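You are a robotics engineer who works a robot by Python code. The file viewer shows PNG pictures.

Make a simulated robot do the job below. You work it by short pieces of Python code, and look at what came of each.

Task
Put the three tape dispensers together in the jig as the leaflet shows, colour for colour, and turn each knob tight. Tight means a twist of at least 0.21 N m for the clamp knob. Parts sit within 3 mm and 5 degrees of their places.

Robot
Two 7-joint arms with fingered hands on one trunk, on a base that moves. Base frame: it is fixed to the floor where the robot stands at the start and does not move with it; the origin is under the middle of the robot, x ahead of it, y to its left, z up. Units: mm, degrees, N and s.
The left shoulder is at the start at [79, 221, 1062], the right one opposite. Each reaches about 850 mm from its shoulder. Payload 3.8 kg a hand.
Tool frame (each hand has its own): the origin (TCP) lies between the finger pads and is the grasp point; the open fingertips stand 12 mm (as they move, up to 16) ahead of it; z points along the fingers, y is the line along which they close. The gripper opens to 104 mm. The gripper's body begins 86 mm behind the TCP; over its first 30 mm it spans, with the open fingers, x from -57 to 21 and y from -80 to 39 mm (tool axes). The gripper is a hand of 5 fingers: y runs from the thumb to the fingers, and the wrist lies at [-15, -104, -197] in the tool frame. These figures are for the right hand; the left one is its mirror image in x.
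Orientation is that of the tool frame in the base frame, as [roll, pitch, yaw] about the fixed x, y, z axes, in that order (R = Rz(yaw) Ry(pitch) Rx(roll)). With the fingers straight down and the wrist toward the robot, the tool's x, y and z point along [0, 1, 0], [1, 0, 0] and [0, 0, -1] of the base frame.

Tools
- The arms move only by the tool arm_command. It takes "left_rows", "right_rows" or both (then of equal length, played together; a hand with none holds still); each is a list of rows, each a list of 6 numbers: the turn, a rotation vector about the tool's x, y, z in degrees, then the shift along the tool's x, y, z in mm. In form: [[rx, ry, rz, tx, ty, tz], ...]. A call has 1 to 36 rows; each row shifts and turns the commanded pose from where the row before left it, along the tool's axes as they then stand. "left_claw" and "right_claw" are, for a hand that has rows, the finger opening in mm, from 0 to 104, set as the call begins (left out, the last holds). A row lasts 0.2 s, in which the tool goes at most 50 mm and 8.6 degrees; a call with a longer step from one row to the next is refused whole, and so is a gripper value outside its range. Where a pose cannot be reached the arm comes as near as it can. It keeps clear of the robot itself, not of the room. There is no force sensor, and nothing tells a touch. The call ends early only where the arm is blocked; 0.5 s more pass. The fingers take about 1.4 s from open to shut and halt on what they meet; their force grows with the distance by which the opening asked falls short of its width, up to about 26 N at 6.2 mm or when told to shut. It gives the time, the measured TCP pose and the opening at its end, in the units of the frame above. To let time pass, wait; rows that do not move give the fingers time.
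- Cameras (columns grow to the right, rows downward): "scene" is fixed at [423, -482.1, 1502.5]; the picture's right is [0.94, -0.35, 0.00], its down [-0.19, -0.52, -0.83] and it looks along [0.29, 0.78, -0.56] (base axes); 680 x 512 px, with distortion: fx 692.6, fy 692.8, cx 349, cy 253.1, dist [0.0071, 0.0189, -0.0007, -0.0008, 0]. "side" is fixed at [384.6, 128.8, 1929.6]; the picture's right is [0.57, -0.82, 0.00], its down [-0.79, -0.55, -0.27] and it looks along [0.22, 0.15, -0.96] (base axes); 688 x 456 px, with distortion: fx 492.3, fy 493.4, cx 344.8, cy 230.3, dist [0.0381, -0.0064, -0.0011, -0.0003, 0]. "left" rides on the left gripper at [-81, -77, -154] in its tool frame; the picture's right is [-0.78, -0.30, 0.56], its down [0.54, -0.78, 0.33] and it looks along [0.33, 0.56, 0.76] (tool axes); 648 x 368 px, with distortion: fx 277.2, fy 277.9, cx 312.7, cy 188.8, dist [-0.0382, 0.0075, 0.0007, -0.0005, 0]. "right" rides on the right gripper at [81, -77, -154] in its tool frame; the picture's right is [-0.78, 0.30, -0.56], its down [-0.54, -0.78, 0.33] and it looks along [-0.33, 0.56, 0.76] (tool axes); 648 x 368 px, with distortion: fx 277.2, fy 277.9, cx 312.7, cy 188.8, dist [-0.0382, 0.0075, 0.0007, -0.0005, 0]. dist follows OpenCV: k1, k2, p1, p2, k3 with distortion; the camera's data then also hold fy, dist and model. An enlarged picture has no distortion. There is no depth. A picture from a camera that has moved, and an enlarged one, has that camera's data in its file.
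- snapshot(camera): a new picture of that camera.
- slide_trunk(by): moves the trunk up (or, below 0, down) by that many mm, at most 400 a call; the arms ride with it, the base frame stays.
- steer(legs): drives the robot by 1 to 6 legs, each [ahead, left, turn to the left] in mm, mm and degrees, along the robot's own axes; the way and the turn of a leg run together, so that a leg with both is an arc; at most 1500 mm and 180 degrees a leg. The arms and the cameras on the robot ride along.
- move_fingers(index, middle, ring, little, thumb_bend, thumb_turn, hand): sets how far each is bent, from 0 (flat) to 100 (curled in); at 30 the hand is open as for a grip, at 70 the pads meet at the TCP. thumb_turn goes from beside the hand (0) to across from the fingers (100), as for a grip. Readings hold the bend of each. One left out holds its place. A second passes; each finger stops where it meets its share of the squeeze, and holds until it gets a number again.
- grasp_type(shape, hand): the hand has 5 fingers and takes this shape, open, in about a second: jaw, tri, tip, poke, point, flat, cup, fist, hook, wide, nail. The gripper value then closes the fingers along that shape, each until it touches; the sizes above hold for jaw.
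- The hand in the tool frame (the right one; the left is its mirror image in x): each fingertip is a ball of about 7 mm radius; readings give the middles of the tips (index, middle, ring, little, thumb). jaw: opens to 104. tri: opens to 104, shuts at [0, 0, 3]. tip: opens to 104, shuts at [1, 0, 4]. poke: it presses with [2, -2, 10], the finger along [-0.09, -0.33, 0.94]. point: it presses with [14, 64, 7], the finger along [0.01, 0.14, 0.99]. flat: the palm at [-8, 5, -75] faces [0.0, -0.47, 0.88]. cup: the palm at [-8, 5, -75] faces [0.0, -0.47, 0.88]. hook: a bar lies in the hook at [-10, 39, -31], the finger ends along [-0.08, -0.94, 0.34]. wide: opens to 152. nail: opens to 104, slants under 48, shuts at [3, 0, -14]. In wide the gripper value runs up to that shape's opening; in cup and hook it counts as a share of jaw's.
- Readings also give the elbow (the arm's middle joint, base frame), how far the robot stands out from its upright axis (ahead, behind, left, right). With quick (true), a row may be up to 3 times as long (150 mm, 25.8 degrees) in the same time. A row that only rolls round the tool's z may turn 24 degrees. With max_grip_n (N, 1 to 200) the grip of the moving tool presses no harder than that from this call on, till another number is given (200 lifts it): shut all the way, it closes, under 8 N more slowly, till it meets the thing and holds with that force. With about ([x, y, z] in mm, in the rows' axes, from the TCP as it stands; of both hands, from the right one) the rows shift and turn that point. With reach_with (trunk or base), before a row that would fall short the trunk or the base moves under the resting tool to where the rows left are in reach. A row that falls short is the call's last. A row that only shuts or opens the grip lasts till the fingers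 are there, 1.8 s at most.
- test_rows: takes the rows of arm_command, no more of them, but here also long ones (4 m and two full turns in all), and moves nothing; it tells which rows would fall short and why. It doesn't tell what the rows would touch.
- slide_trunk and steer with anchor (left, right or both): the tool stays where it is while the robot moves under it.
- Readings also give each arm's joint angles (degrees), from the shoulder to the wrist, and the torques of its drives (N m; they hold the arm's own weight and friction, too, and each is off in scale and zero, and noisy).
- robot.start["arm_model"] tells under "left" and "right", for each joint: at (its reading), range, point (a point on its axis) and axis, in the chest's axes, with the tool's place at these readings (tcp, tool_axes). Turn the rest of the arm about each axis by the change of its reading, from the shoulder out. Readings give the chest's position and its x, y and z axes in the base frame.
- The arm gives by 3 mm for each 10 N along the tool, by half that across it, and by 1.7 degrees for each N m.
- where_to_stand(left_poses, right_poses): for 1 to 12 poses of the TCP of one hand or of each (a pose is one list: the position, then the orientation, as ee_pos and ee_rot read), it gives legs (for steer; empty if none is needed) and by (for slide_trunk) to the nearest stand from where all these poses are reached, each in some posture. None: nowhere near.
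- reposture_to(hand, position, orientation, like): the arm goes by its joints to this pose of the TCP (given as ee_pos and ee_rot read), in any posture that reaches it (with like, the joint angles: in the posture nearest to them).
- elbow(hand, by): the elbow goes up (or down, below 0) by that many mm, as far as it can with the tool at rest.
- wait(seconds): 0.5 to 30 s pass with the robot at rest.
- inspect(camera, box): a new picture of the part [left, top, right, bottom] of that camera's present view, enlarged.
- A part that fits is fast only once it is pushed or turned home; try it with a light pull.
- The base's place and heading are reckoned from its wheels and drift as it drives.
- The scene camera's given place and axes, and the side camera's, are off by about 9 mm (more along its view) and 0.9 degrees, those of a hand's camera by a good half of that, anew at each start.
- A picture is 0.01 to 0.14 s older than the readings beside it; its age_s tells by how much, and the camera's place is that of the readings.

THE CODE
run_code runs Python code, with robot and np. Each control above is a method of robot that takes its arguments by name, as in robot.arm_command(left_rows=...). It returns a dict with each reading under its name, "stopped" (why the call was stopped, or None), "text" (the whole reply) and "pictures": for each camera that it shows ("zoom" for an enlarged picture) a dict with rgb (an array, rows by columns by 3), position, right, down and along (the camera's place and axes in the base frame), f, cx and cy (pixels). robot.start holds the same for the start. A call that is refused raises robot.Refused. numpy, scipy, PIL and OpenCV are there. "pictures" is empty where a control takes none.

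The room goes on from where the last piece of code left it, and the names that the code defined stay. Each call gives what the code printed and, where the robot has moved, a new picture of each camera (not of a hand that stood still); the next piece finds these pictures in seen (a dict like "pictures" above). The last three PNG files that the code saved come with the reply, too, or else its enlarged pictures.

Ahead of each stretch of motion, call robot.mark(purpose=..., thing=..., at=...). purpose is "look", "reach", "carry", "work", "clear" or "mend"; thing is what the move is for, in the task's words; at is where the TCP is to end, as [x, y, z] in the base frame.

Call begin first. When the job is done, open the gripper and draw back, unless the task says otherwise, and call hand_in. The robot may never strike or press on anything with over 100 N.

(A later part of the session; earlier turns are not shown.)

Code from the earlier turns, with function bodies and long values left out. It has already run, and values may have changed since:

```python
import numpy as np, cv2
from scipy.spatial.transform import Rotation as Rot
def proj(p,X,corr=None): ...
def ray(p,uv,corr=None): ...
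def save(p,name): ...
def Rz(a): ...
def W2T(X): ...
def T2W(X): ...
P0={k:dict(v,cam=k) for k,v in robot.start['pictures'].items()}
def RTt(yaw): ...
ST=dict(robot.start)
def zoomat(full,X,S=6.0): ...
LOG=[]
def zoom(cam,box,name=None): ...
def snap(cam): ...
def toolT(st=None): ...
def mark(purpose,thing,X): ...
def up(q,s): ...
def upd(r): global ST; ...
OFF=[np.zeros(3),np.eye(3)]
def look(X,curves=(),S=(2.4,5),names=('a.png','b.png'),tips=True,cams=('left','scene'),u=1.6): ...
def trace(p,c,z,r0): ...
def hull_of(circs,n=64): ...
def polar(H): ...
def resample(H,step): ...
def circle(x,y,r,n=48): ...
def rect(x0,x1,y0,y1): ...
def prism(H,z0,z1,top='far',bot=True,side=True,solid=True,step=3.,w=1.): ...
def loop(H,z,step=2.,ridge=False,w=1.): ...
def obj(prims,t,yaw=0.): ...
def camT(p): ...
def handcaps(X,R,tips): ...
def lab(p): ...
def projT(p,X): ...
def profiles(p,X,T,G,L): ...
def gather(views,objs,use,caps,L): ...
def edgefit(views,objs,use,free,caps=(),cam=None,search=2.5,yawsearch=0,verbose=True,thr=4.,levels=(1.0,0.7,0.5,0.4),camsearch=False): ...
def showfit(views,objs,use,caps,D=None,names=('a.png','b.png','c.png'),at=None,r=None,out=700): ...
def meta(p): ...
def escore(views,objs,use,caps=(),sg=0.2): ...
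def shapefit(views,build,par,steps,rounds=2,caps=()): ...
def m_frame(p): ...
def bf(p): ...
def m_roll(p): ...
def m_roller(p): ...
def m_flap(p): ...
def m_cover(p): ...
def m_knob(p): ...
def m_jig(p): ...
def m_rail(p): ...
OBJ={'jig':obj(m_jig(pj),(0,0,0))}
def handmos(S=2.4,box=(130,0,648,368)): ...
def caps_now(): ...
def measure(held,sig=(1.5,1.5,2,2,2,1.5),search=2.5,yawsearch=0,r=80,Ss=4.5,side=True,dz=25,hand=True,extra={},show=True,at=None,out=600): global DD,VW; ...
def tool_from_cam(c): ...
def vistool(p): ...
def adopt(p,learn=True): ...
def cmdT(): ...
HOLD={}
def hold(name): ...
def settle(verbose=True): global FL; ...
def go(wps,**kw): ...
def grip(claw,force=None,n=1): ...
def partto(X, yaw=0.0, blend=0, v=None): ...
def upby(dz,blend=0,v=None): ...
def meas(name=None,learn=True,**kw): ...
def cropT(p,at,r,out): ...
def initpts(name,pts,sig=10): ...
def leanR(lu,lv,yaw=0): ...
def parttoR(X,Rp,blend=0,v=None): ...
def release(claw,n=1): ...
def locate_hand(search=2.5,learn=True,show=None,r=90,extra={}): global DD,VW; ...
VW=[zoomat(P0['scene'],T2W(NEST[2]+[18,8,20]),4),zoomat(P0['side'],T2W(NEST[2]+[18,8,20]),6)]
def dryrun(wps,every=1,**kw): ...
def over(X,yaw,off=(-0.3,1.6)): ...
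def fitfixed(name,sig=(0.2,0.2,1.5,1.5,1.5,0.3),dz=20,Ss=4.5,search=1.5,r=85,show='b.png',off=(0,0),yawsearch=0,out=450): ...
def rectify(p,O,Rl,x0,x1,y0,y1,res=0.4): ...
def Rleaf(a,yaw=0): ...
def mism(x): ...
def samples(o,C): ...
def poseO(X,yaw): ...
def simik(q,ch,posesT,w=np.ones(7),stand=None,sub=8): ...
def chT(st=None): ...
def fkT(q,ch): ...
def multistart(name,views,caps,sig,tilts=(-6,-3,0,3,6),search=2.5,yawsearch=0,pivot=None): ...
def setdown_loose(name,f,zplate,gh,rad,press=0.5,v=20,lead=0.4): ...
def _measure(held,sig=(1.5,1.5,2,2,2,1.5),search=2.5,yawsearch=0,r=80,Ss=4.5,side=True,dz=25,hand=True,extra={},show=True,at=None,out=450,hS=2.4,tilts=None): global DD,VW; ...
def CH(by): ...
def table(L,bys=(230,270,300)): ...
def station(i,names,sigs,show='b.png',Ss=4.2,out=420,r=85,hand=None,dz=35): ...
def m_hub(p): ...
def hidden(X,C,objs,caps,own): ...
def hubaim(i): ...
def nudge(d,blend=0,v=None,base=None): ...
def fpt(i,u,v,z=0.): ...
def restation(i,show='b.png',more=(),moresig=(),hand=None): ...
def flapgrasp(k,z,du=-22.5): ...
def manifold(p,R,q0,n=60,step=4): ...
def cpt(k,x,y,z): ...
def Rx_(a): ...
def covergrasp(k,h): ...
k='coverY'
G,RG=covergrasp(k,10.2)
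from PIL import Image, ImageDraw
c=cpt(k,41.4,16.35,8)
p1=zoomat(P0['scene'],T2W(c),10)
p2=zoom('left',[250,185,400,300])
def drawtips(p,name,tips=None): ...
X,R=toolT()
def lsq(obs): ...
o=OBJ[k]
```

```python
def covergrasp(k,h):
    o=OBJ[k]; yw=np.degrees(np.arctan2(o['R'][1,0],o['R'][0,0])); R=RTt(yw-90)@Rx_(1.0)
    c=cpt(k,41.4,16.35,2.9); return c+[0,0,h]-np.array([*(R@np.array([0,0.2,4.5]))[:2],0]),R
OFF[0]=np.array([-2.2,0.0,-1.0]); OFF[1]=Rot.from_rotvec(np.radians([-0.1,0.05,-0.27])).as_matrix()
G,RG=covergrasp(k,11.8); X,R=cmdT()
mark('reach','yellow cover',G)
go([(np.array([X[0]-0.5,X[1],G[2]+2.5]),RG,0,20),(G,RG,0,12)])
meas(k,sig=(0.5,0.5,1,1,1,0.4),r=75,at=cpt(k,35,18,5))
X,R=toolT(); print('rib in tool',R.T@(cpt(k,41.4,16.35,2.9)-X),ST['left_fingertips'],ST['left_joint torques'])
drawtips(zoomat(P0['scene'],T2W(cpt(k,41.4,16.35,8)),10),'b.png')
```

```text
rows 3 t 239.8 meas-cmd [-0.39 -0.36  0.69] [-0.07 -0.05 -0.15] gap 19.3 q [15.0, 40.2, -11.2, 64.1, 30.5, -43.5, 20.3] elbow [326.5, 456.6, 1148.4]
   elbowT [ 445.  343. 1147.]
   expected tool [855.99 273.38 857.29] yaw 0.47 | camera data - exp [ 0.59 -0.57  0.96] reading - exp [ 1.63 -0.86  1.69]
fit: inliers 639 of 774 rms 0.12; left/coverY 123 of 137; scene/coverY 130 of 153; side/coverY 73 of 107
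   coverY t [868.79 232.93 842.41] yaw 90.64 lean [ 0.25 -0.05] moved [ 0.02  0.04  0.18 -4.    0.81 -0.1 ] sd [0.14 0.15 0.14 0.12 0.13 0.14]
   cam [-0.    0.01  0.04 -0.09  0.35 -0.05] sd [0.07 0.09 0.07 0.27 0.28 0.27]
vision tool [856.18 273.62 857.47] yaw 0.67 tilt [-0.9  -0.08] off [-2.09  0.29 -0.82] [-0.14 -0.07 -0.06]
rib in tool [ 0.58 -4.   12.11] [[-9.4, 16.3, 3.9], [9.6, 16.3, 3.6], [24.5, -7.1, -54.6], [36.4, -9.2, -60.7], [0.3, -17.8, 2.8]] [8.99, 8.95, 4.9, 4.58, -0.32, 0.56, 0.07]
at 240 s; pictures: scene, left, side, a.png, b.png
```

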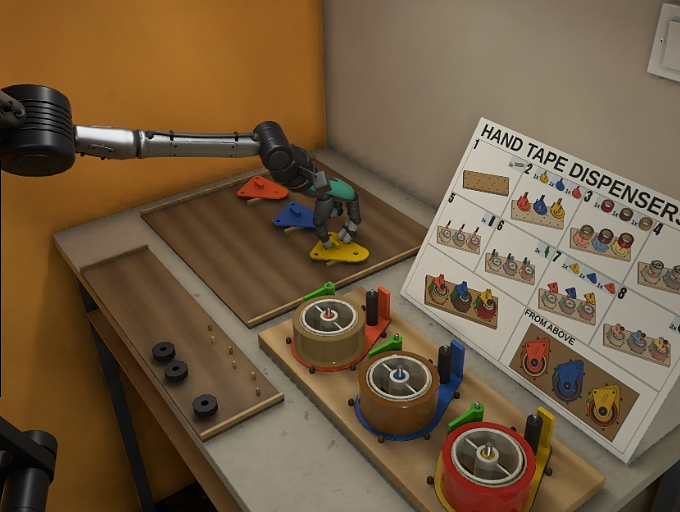

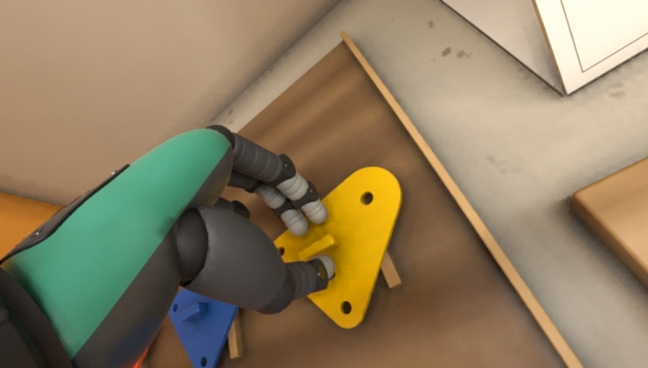

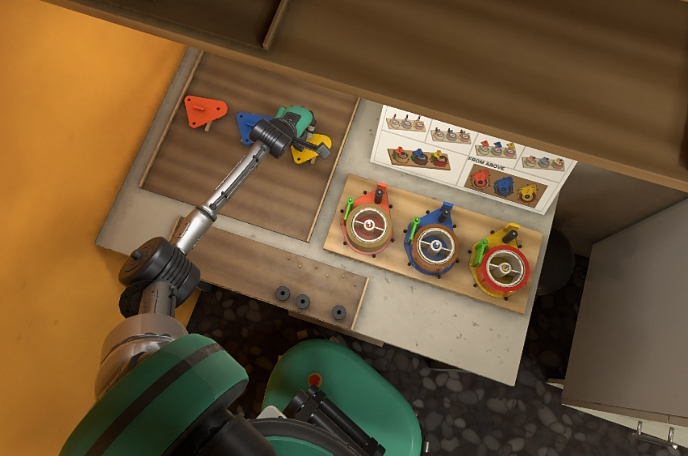

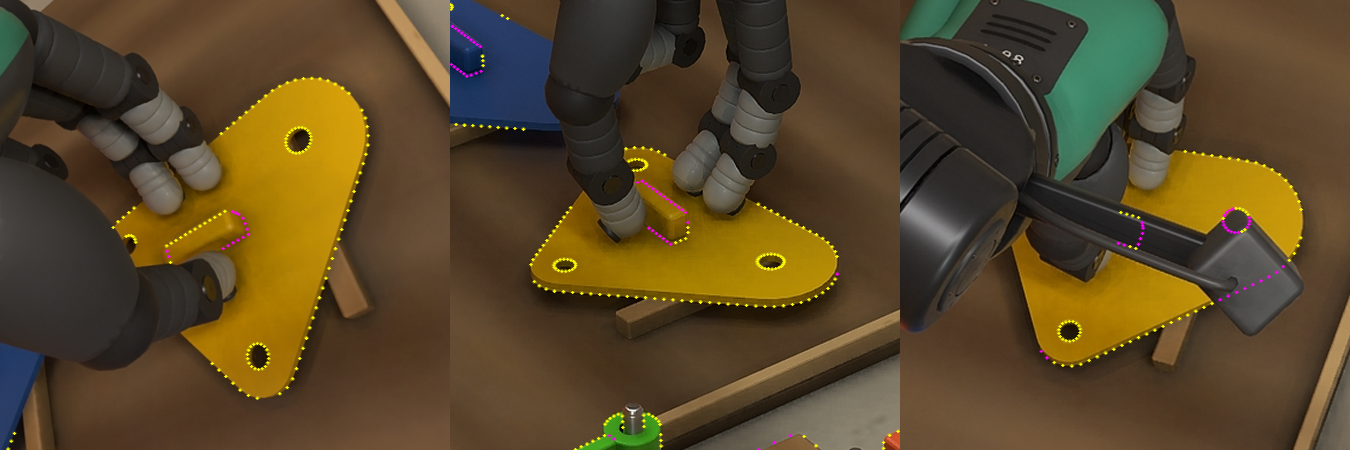

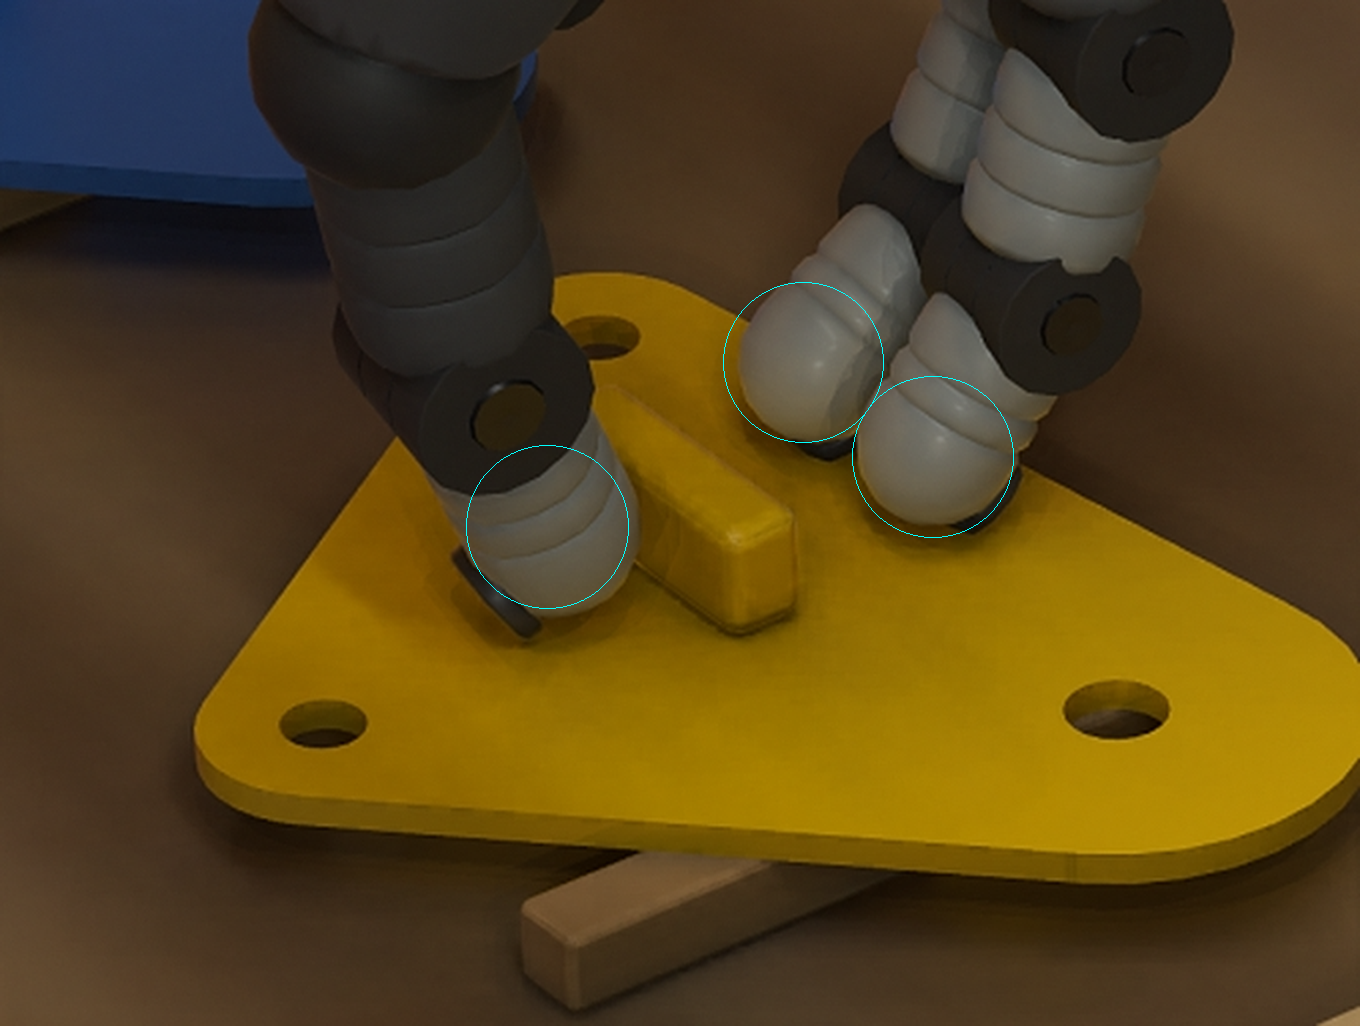

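```python
grip(0,12)
OBJ[k]['t'][0]+=3.5
meas(k,sig=(2,2,3,2,2,0.7),r=75,at=cpt(k,35,18,5),yawsearch=3); hold(k)
X,R=toolT(); print('rib in tool',R.T@(cpt(k,41.4,16.35,2.9)-X),ST['left_fingertips'],ST['left_joint torques'])
drawtips(zoomat(P0['scene'],T2W(cpt(k,41.4,16.35,8)),10),'b.png')
```

```text
gap 13.1 tips [[-7.4, 14.0, 4.5], [8.9, 6.0, 3.6]] [0.3, -16.6, 2.5] t 240.7
   expected tool [856.18 273.62 857.47] yaw 0.67 | camera data - exp [ 0.81 -1.22  0.54] reading - exp [ 2.85 -0.58  0.71]
fit: inliers 637 of 766 rms 0.12; left/coverY 118 of 134; scene/coverY 124 of 144; side/coverY 70 of 109
   coverY t [869.54 232.49 842.56] yaw 90.47 lean [ 0.24 -0.02] moved [-0.03 -0.01 -0.18 -2.75 -0.44  0.15] sd [0.15 0.16 0.16 0.12 0.13 0.15]
   cam [-0.01  0.01  0.01 -0.19  0.18  0.07] sd [0.07 0.09 0.07 0.26 0.27 0.24]
vision tool [856.51 273.01 857.33] yaw 0.63 tilt [-0.8  -0.06] off [-1.6  -0.21 -0.96] [-0.09 -0.15 -0.11]
in hand [-40.65  12.79  14.63]
rib in tool [ 0.8  -3.47 11.84] [[-7.4, 14.0, 4.5], [8.9, 6.0, 3.6], [24.5, -7.1, -54.6], [36.4, -9.2, -60.7], [0.3, -16.6, 2.5]] [8.85, 8.72, 4.46, 3.97, -0.15, 0.28, 0.0]
at 241 s; pictures: scene, left, side, a.png, b.png
```

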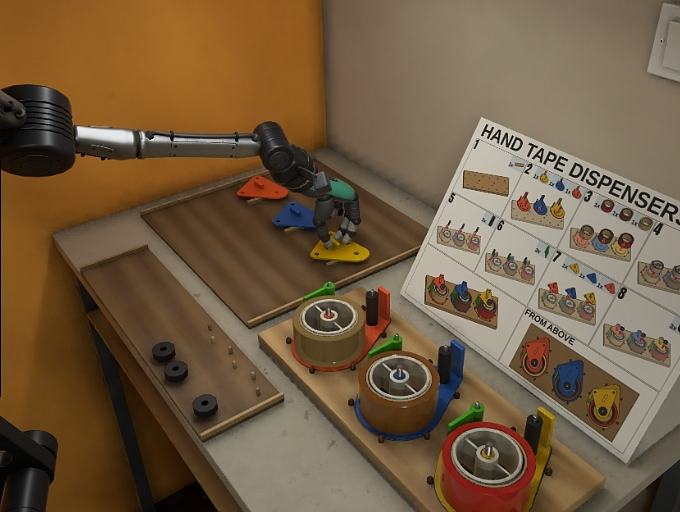

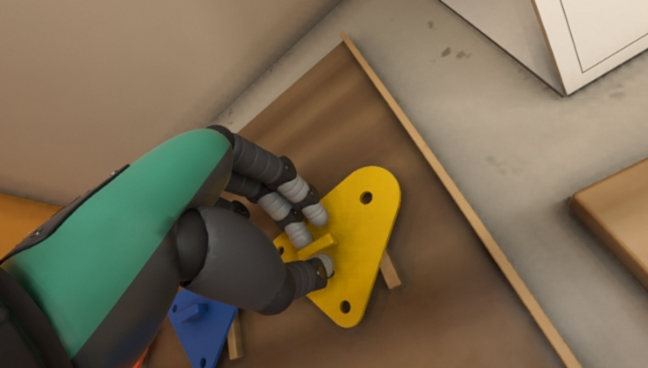

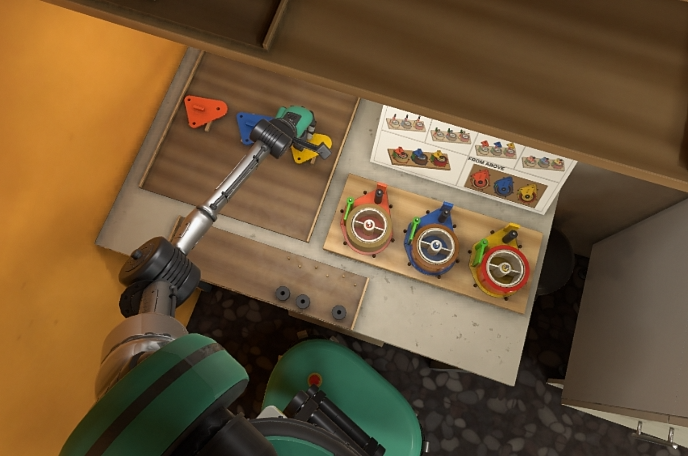

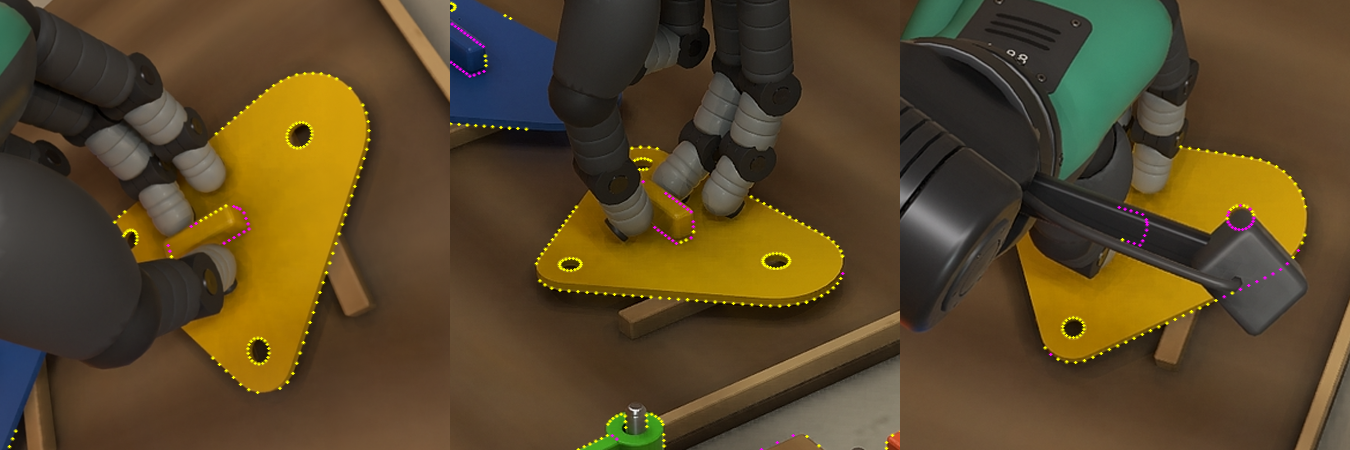

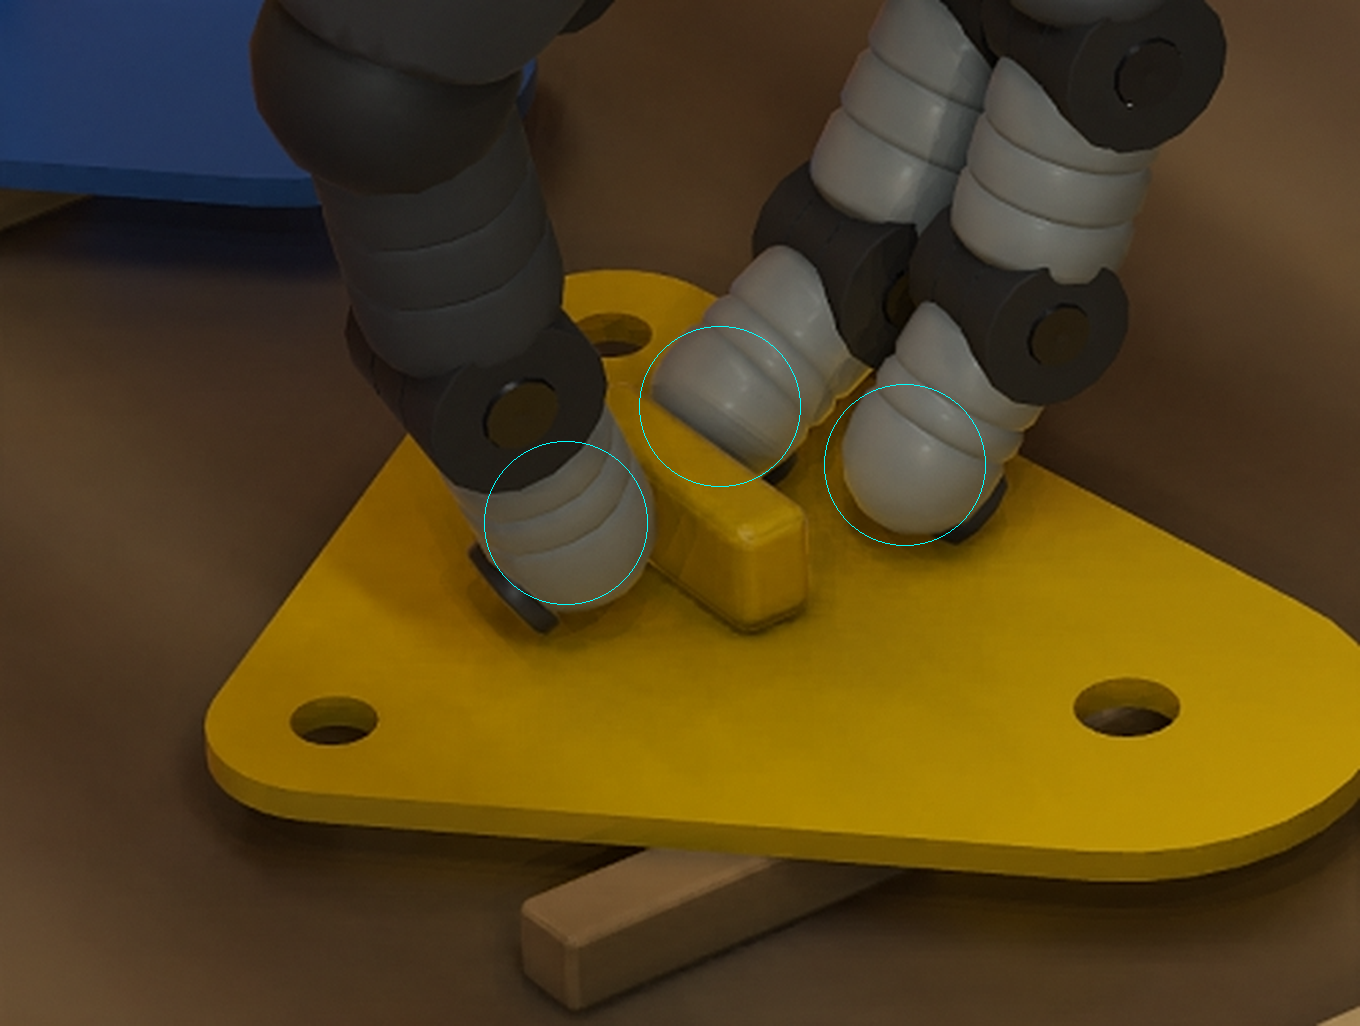

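```python
HOLD.clear()
go([nudge([0,0,1.3],0,8)],post=3)
meas(k,sig=(2,2,3,2.5,2,1.0),r=75,at=cpt(k,35,18,5),yawsearch=3,search=4); hold(k)
X,R=toolT(); print('rib in tool',R.T@(cpt(k,41.4,16.35,2.9)-X),ST['left_fingertips'],ST['left_joint torques'])
drawtips(zoomat(P0['scene'],T2W(cpt(k,41.4,16.35,8)),10),'b.png')
```

```text
rows 4 t 241.6 meas-cmd [ 0.51  0.04 -1.51] [-0.04 -0.14 -0.15] gap 7.6 q [14.9, 40.2, -11.1, 64.3, 30.4, -43.6, 20.4] elbow [326.5, 456.6, 1148.4]
   elbowT [ 445.  343. 1147.]
   expected tool [856.51 273.01 858.63] yaw 0.63 | camera data - exp [ 0.62 -0.3   0.19] reading - exp [ 2.09 -0.36 -0.55]
fit: inliers 389 of 750 rms 0.15; left/coverY 11 of 118; scene/coverY 11 of 131; side/coverY 23 of 106
   coverY t [869.05 231.89 842.62] yaw 92.81 lean [0.13 0.7 ] moved [-0.71 -0.11  2.35 -0.49 -0.6   0.06] sd [0.59 0.65 0.42 0.29 0.31 0.51]
   cam [-0.01  0.    0.01 -0.01  0.03  0.02] sd [0.07 0.09 0.08 0.33 0.34 0.32]
vision tool [856.86 273.18 858.16] yaw 0.64 tilt [-0.84 -0.07] off [-1.32  0.06 -1.43] [-0.11 -0.12 -0.1 ]
in hand [-41.41  11.96  15.41]
rib in tool [-0.63 -5.97 13.19] [[-8.1, 10.9, 2.9], [8.5, 4.9, 3.2], [25.0, -7.7, -63.2], [35.3, -8.1, -67.9], [-0.7, -11.2, 1.9]] [9.6, 9.35, 5.36, 4.88, -0.27, 0.56, 0.06]
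at 242 s; pictures: scene, left, side, a.png, b.png
```

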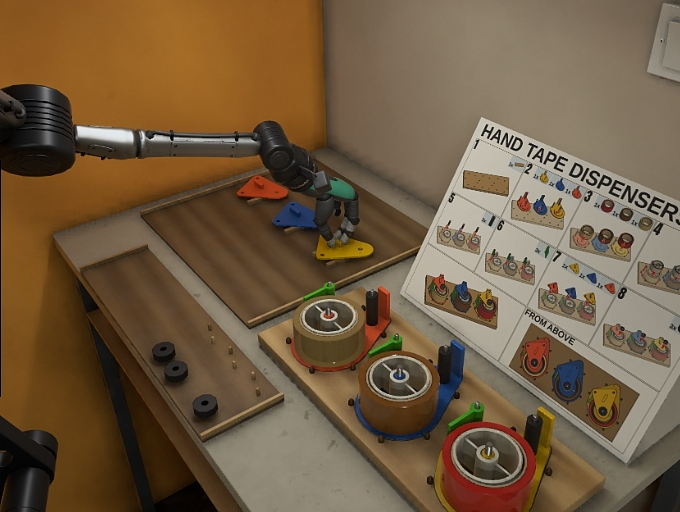

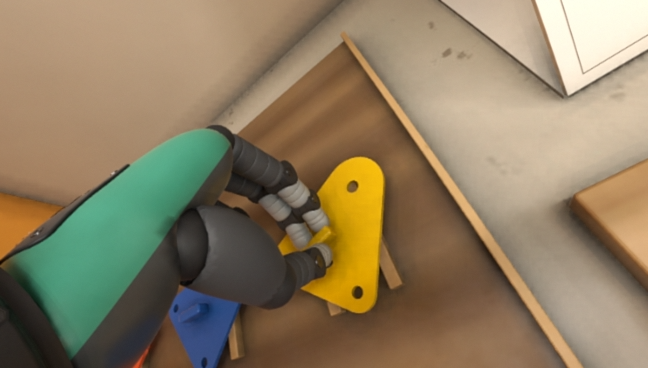

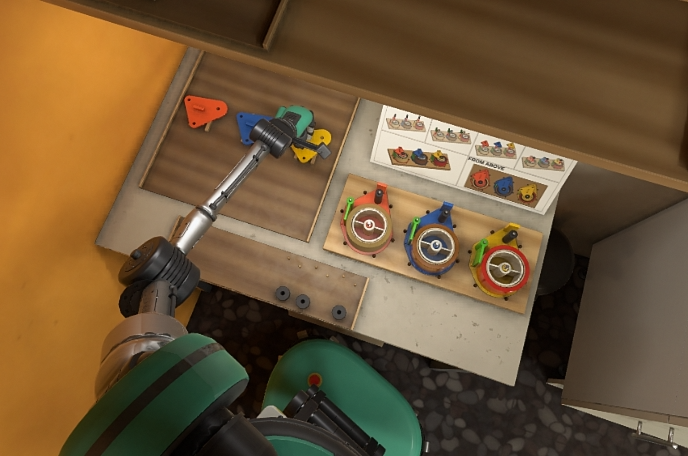

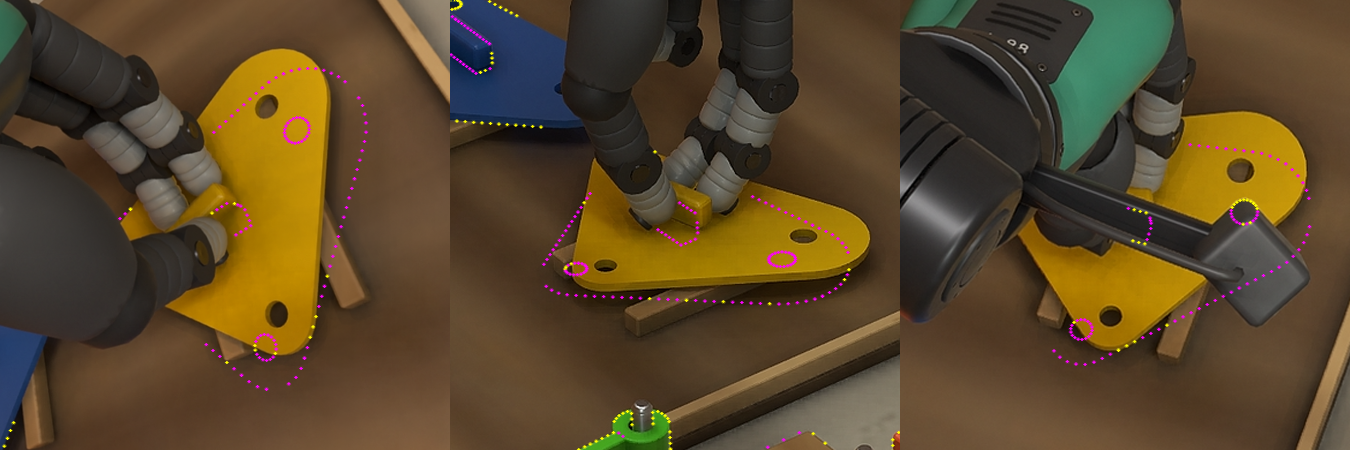

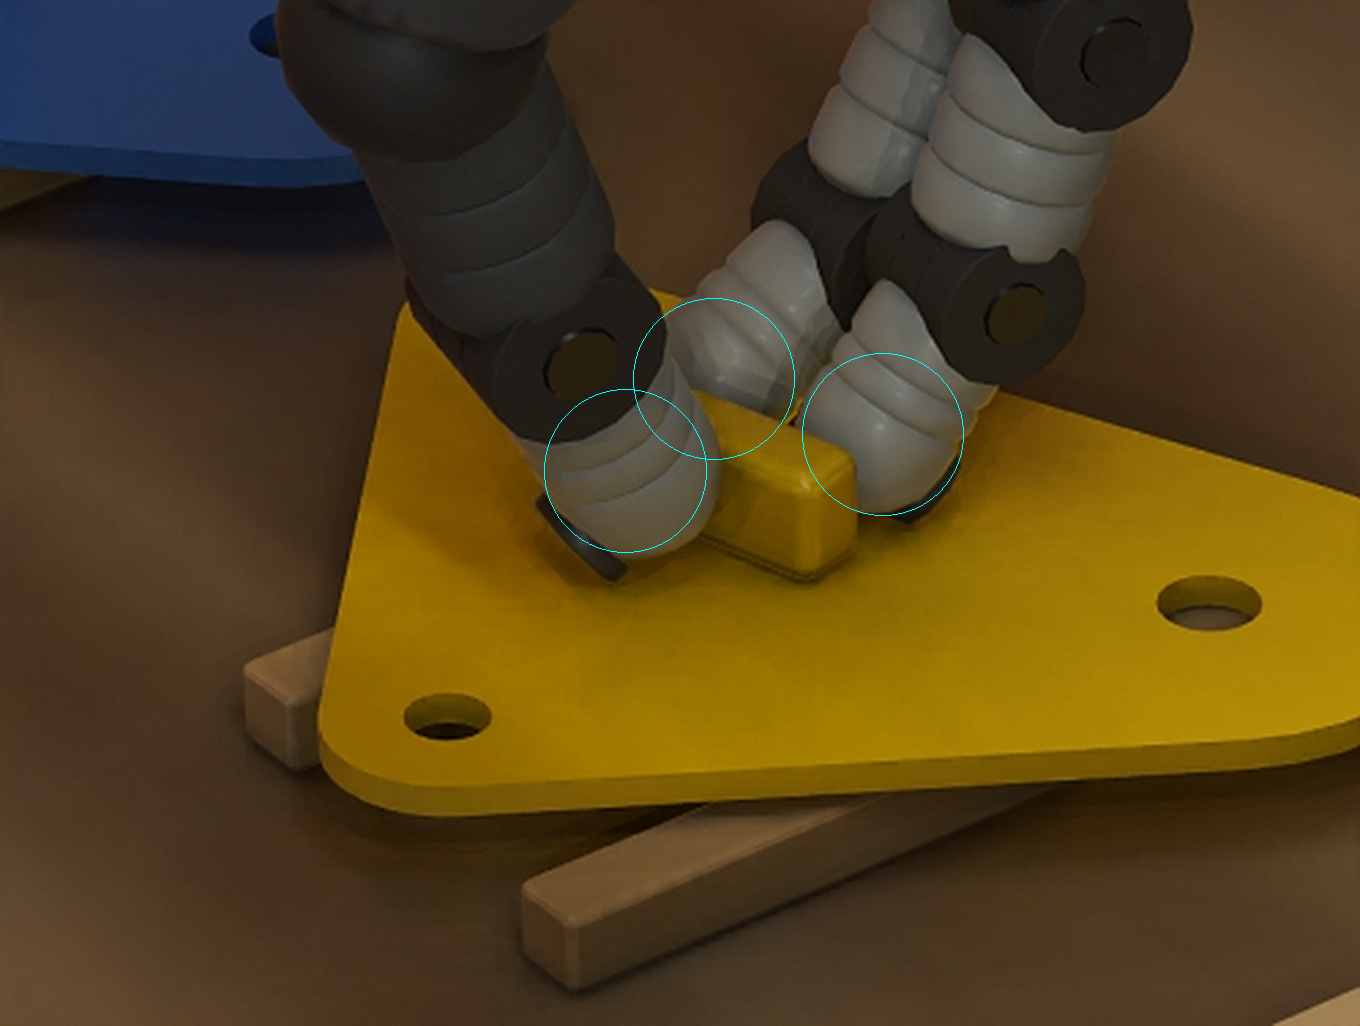

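```python
X,R=toolT()
Rn=Rz(108.5); c=X+R@np.array([0,-1,0]); OBJ[k]['R']=Rn; OBJ[k]['t']=np.array([*(c-Rn@np.array([41.4,16.35,0]))[:2],843.3]); HOLD.clear()
meas(k,sig=(2,2,3,2.5,2,1.0),r=75,at=cpt(k,35,18,5),yawsearch=4,search=4,tilts=(-2,0,2)); hold(k)
X,R=toolT(); print('rib in tool',R.T@(cpt(k,41.4,16.35,2.9)-X))
P=fpt(3,0,0)
for yw in (1.3,): dryrun([upby(60),partto([P[0]+20,P[1]+40,935],yw),partto([P[0],P[1],925],yw),partto([P[0],P[1],904.7],yw)])
```

```text
fit: inliers 637 of 731 rms 0.14; left/coverY 103 of 112; scene/coverY 116 of 123; side/coverY 84 of 109
   coverY t [882.55 238.18 842.99] yaw 106.33 lean [2.03 0.17] moved [-0.05  0.12  0.09  0.01  0.26 -0.17] sd [0.26 0.16 0.15 0.1  0.13 0.14]
   cam [-0.    0.01  0.04 -0.07  0.31 -0.04] sd [0.07 0.08 0.07 0.27 0.27 0.26]
vision tool [856.72 273.51 858.1 ] yaw 0.67 tilt [-0.85 -0.07] off [-1.54  0.33 -1.5 ] [-0.11 -0.11 -0.07]
in hand [-35.62  25.64  14.76]
rib in tool [-0.16 -1.22 11.36]
left hand would fall short: row 4 (row 4: the arm is stretched; short by 16.0 mm and 0.0 degrees; the last pose is in reach with the trunk moved by -150.0 mm; with reach_with the robot looks for a place from which the rows are in reach)
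at 242 s; pictures: scene, side, a.png
```

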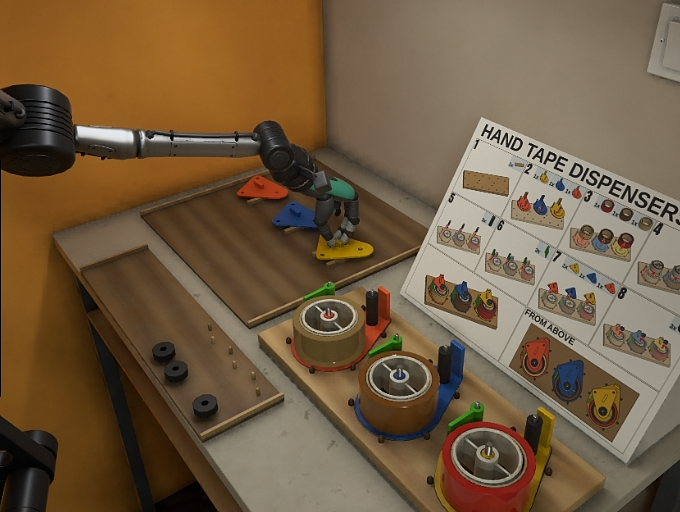

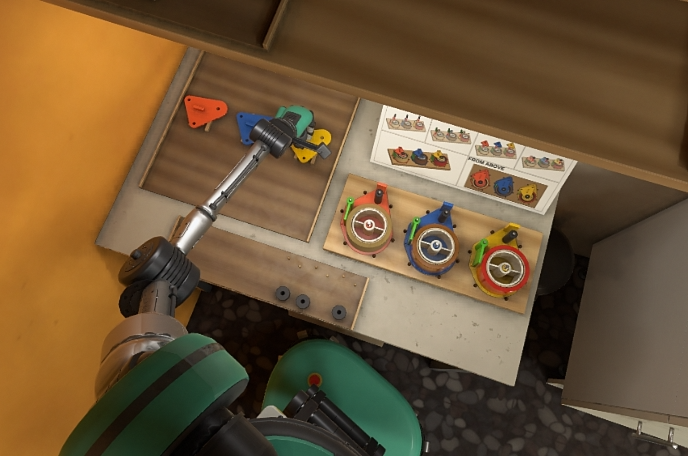

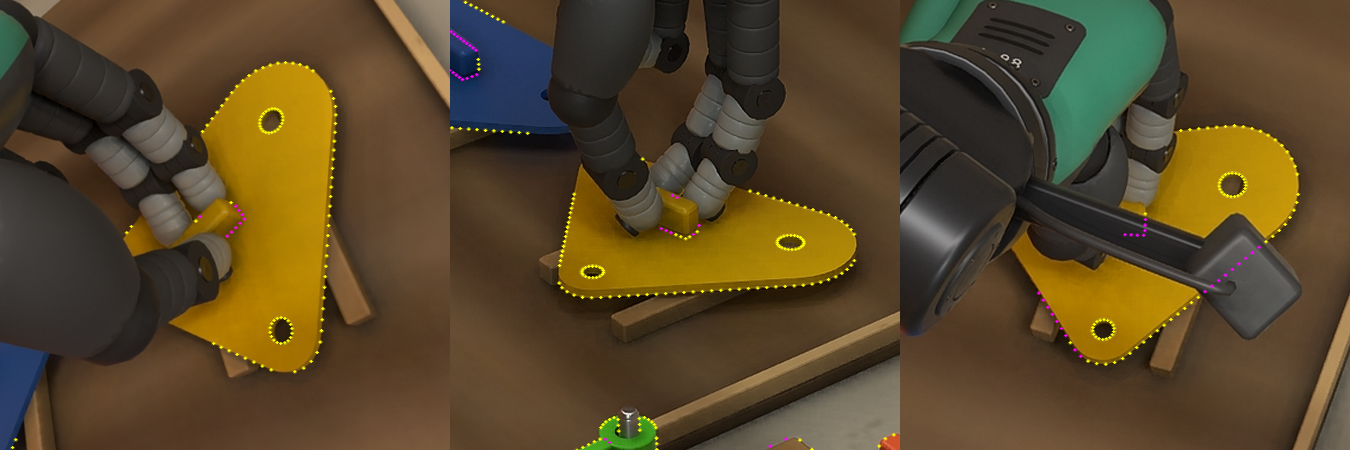

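```python
mark('mend','yellow cover',cmdT()[0])
HOLD.clear()
go([nudge([0,0,0.8],0,8)],claw=17,post=1)
OBJ[k]['t'][2]=842.5; OBJ[k]['R']=Rz(106.3)
meas(k,sig=(0.7,0.7,3,2.5,2.5,0.7),r=75,at=cpt(k,35,18,5),yawsearch=4,search=3)
X,R=toolT(); print('rib in tool',R.T@(cpt(k,41.4,16.35,2.9)-X),ST['left_fingertips'],ST['left_joint torques'])
```

```text
rows 2 t 243.3 meas-cmd [ 0.41  0.04 -2.31] [-0.04 -0.14 -0.15] gap 15.7 q [14.9, 40.2, -11.1, 64.3, 30.4, -43.6, 20.4] elbow [326.5, 456.6, 1148.4]
   elbowT [ 445.  343. 1147.]
   expected tool [856.72 273.51 858.9 ] yaw 0.67 | camera data - exp [ 0.38 -0.8  -0.08] reading - exp [ 1.78 -0.83 -0.81]
fit: inliers 658 of 779 rms 0.13; left/coverY 113 of 130; scene/coverY 115 of 140; side/coverY 91 of 117
   coverY t [882.05 237.14 842.58] yaw 104.84 lean [0.19 0.12] moved [-0.12  0.19 -1.46 -0.51 -1.04  0.08] sd [0.2  0.15 0.16 0.1  0.12 0.13]
   cam [-0.03 -0.02  0.02  0.21  0.03  0.1 ] sd [0.07 0.08 0.07 0.27 0.26 0.24]
vision tool [856.53 273.35 858.21] yaw 0.63 tilt [-0.85 -0.07] off [-1.67  0.12 -2.18] [-0.12 -0.11 -0.11]
rib in tool [-0.35 -0.7  12.73] [[-8.9, 15.0, 3.9], [7.7, 15.8, 3.8], [24.8, -8.2, -55.9], [35.9, -7.7, -61.8], [0.6, -15.9, 3.3]] [9.92, 9.72, 5.18, 5.02, -0.21, 0.59, 0.04]
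at 243 s; pictures: scene, left, side, a.png
```

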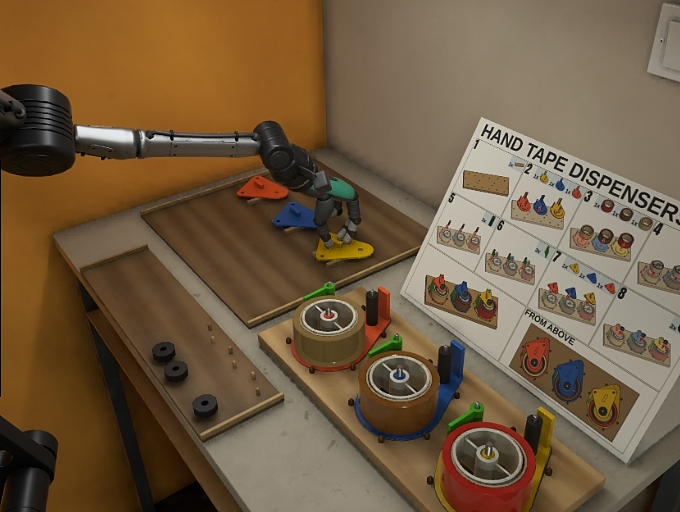

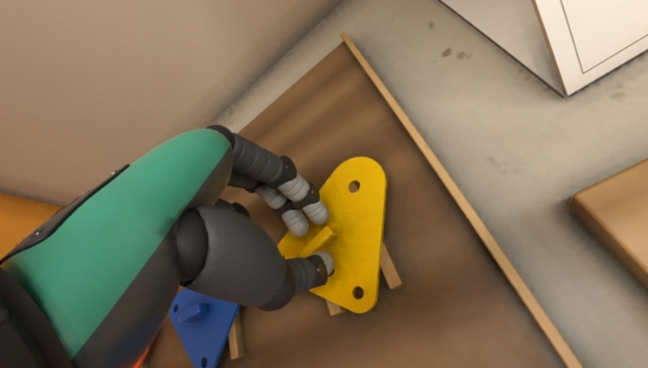

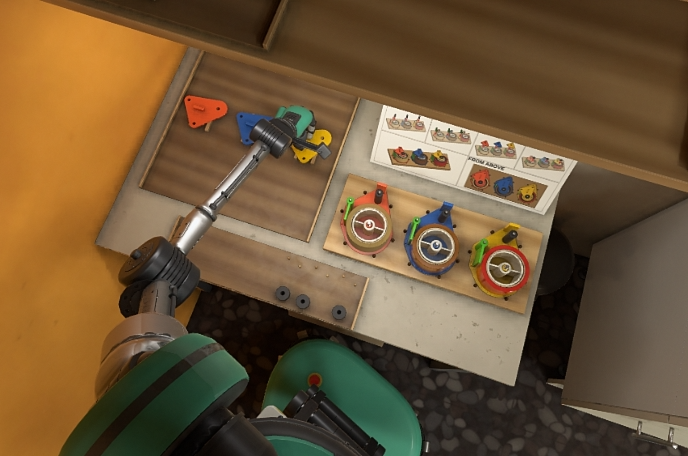

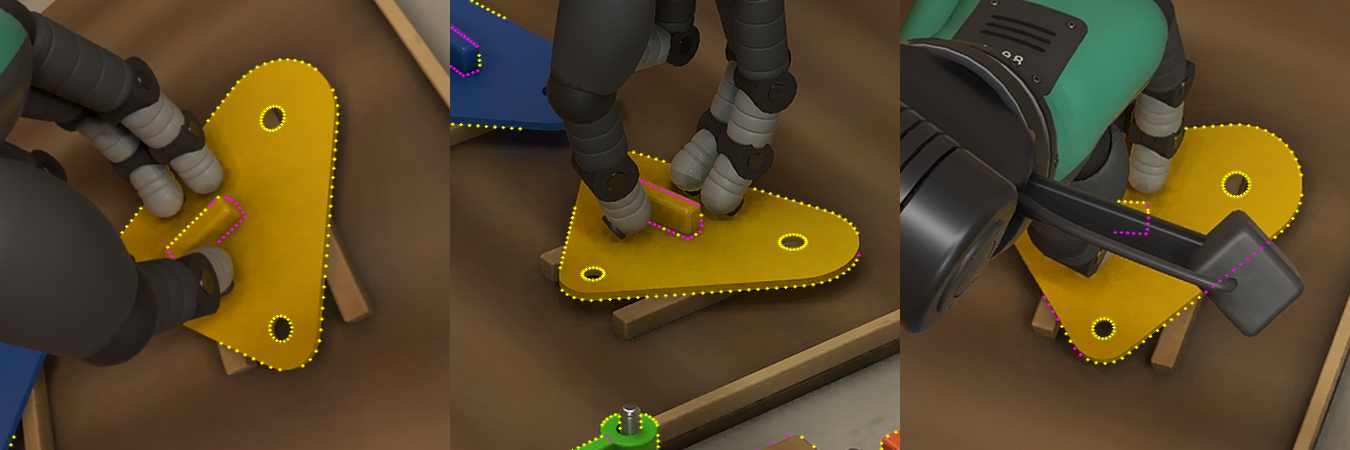

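```python
OFF[0]=np.array([-1.7,0.1,-1.5])
G,RG=covergrasp(k,13.1)
go([(G,Rz(1.0)@RG,0,15)])
meas(k,sig=(0.5,0.5,2,1.5,1.5,0.5),r=75,at=cpt(k,35,18,5),yawsearch=2,search=3)
X,R=toolT(); print('rib in tool',R.T@(cpt(k,41.4,16.35,2.9)-X),ST['left_fingertips'],ST['left_joint torques'])
```

```text
rows 7 t 245.2 meas-cmd [ 0.33 -0.91 -0.6 ] [-0.12 -0.11 -0.36] gap 15.7 q [15.2, 35.8, -8.5, 66.0, 14.8, -51.1, 40.0] elbow [327.5, 436.9, 1135.4]
   elbowT [ 441.  324. 1134.]
   expected tool [855.53 272.95 858.59] yaw 15.84 | camera data - exp [-1.3 -0.1  0.4] reading - exp [ 1.66 -1.55  0.9 ]
fit: inliers 638 of 755 rms 0.14; left/coverY 130 of 149; scene/coverY 114 of 135; side/coverY 72 of 92
   coverY t [882.02 237.26 842.52] yaw 104.87 lean [0.18 0.01] moved [ 0.1  -0.    0.03 -0.02  0.12 -0.05] sd [0.2  0.16 0.17 0.1  0.13 0.13]
   cam [-0.05 -0.06 -0.04  0.99 -0.37 -0.4 ] sd [0.08 0.09 0.08 0.27 0.28 0.24]
vision tool [855.14 272.99 858.41] yaw 15.64 tilt [-1.03 -0.42] off [-2.08  0.03 -1.68] [-0.28 -0.09 -0.31]
rib in tool [-0.01  0.72 12.9 ] [[-8.9, 15.0, 3.9], [7.7, 15.8, 3.8], [24.7, -7.4, -56.2], [35.9, -7.7, -61.8], [0.6, -15.9, 3.3]] [10.7, 8.66, 4.62, 5.1, -0.42, 0.49, 0.03]
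at 245 s; pictures: scene, left, side, a.png
```

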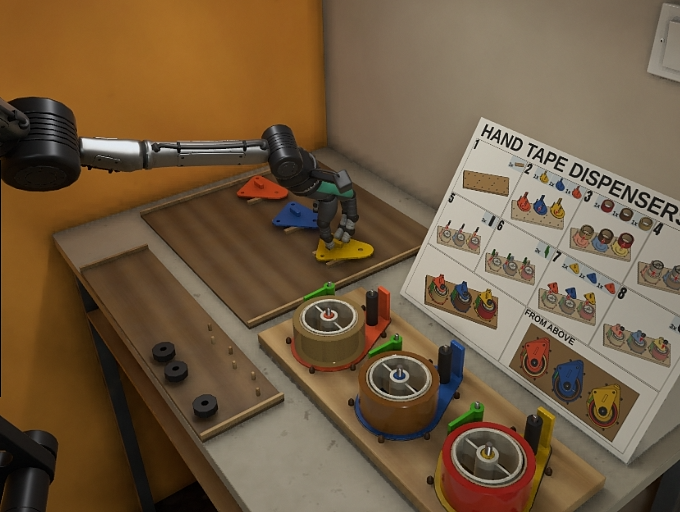

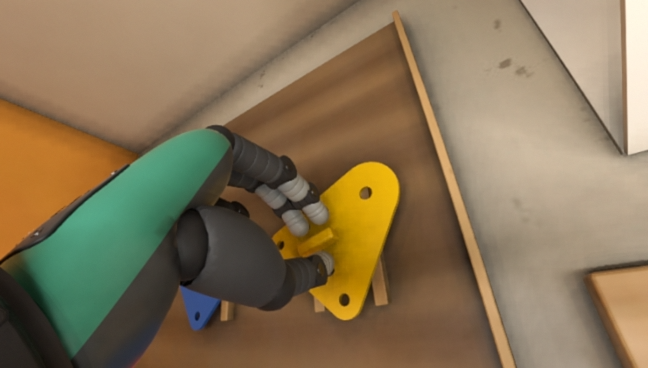

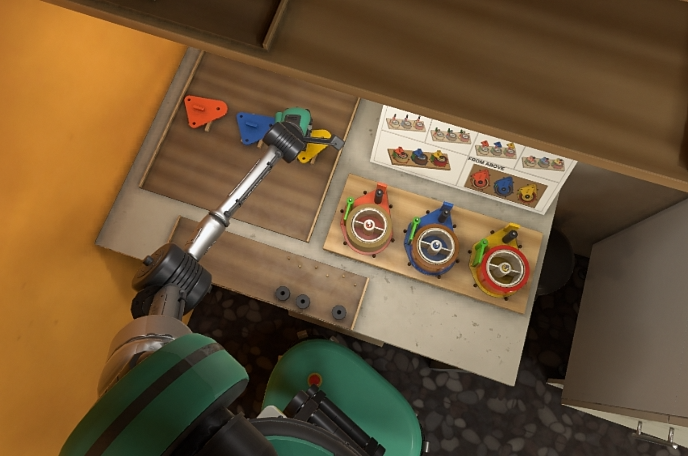

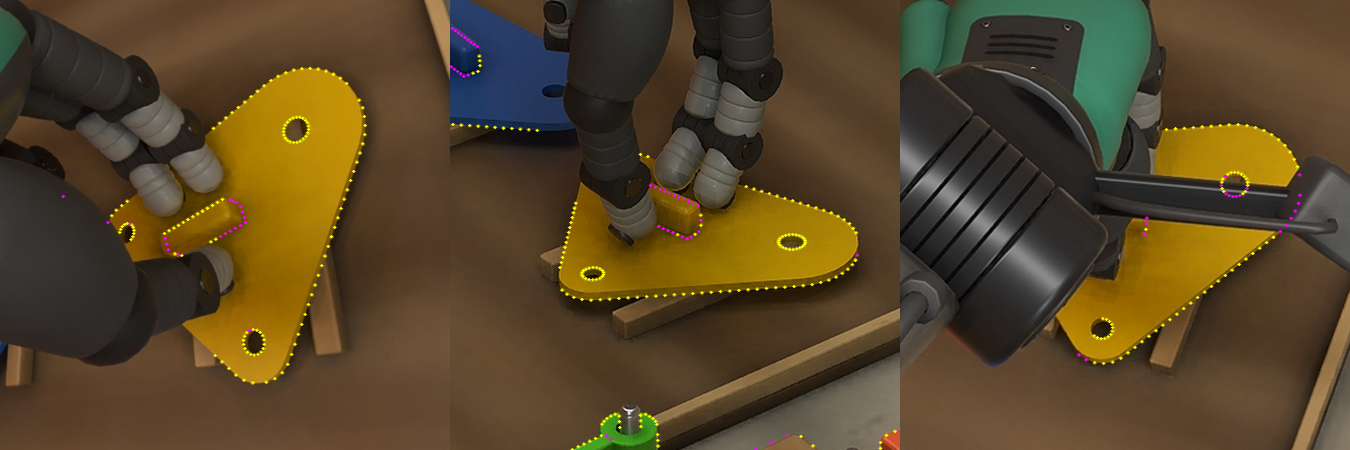

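```python
grip(0,12)
meas(k,sig=(2,2,3,2,2,1.0),r=75,at=cpt(k,35,18,5),yawsearch=4,search=3,tilts=(-2,0,2)); hold(k)
X,R=toolT(); print('rib in tool',R.T@(cpt(k,41.4,16.35,2.9)-X),ST['left_fingertips'],ST['left_joint torques'])
drawtips(zoomat(P0['scene'],T2W(cpt(k,41.4,16.35,8)),10),'b.png')
```

```text
gap 1.8 tips [[-10.3, 7.7, 4.1], [8.3, 8.4, 3.8]] [-0.2, -8.9, 2.9] t 246.7
   expected tool [855.14 272.99 858.41] yaw 15.64 | camera data - exp [-0.81 -0.1   0.63] reading - exp [ 2.05 -1.59  1.17]
fit: inliers 608 of 713 rms 0.13; left/coverY 115 of 126; scene/coverY 112 of 122; side/coverY 60 of 85
   coverY t [878.97 235.47 842.76] yaw 100.06 lean [0.81 0.15] moved [-0.03 -0.04 -0.09 -0.02  0.04 -0.01] sd [0.2  0.17 0.18 0.11 0.13 0.14]
   cam [-0.04 -0.06 -0.04  0.96 -0.35 -0.34] sd [0.08 0.09 0.08 0.27 0.28 0.24]
vision tool [855.16 273.03 858.53] yaw 15.59 tilt [-1.03 -0.38] off [-2.08  0.08 -1.56] [-0.24 -0.08 -0.36]
in hand [-42.55  13.14  15.59]
rib in tool [ 0.22  0.84 12.62] [[-10.3, 7.7, 4.1], [8.3, 8.4, 3.8], [24.1, -7.4, -61.5], [36.2, -6.8, -67.0], [-0.2, -8.9, 2.9]] [10.34, 8.57, 4.61, 5.21, -0.35, 0.46, 0.05]
at 247 s; pictures: scene, left, side, a.png, b.png
```

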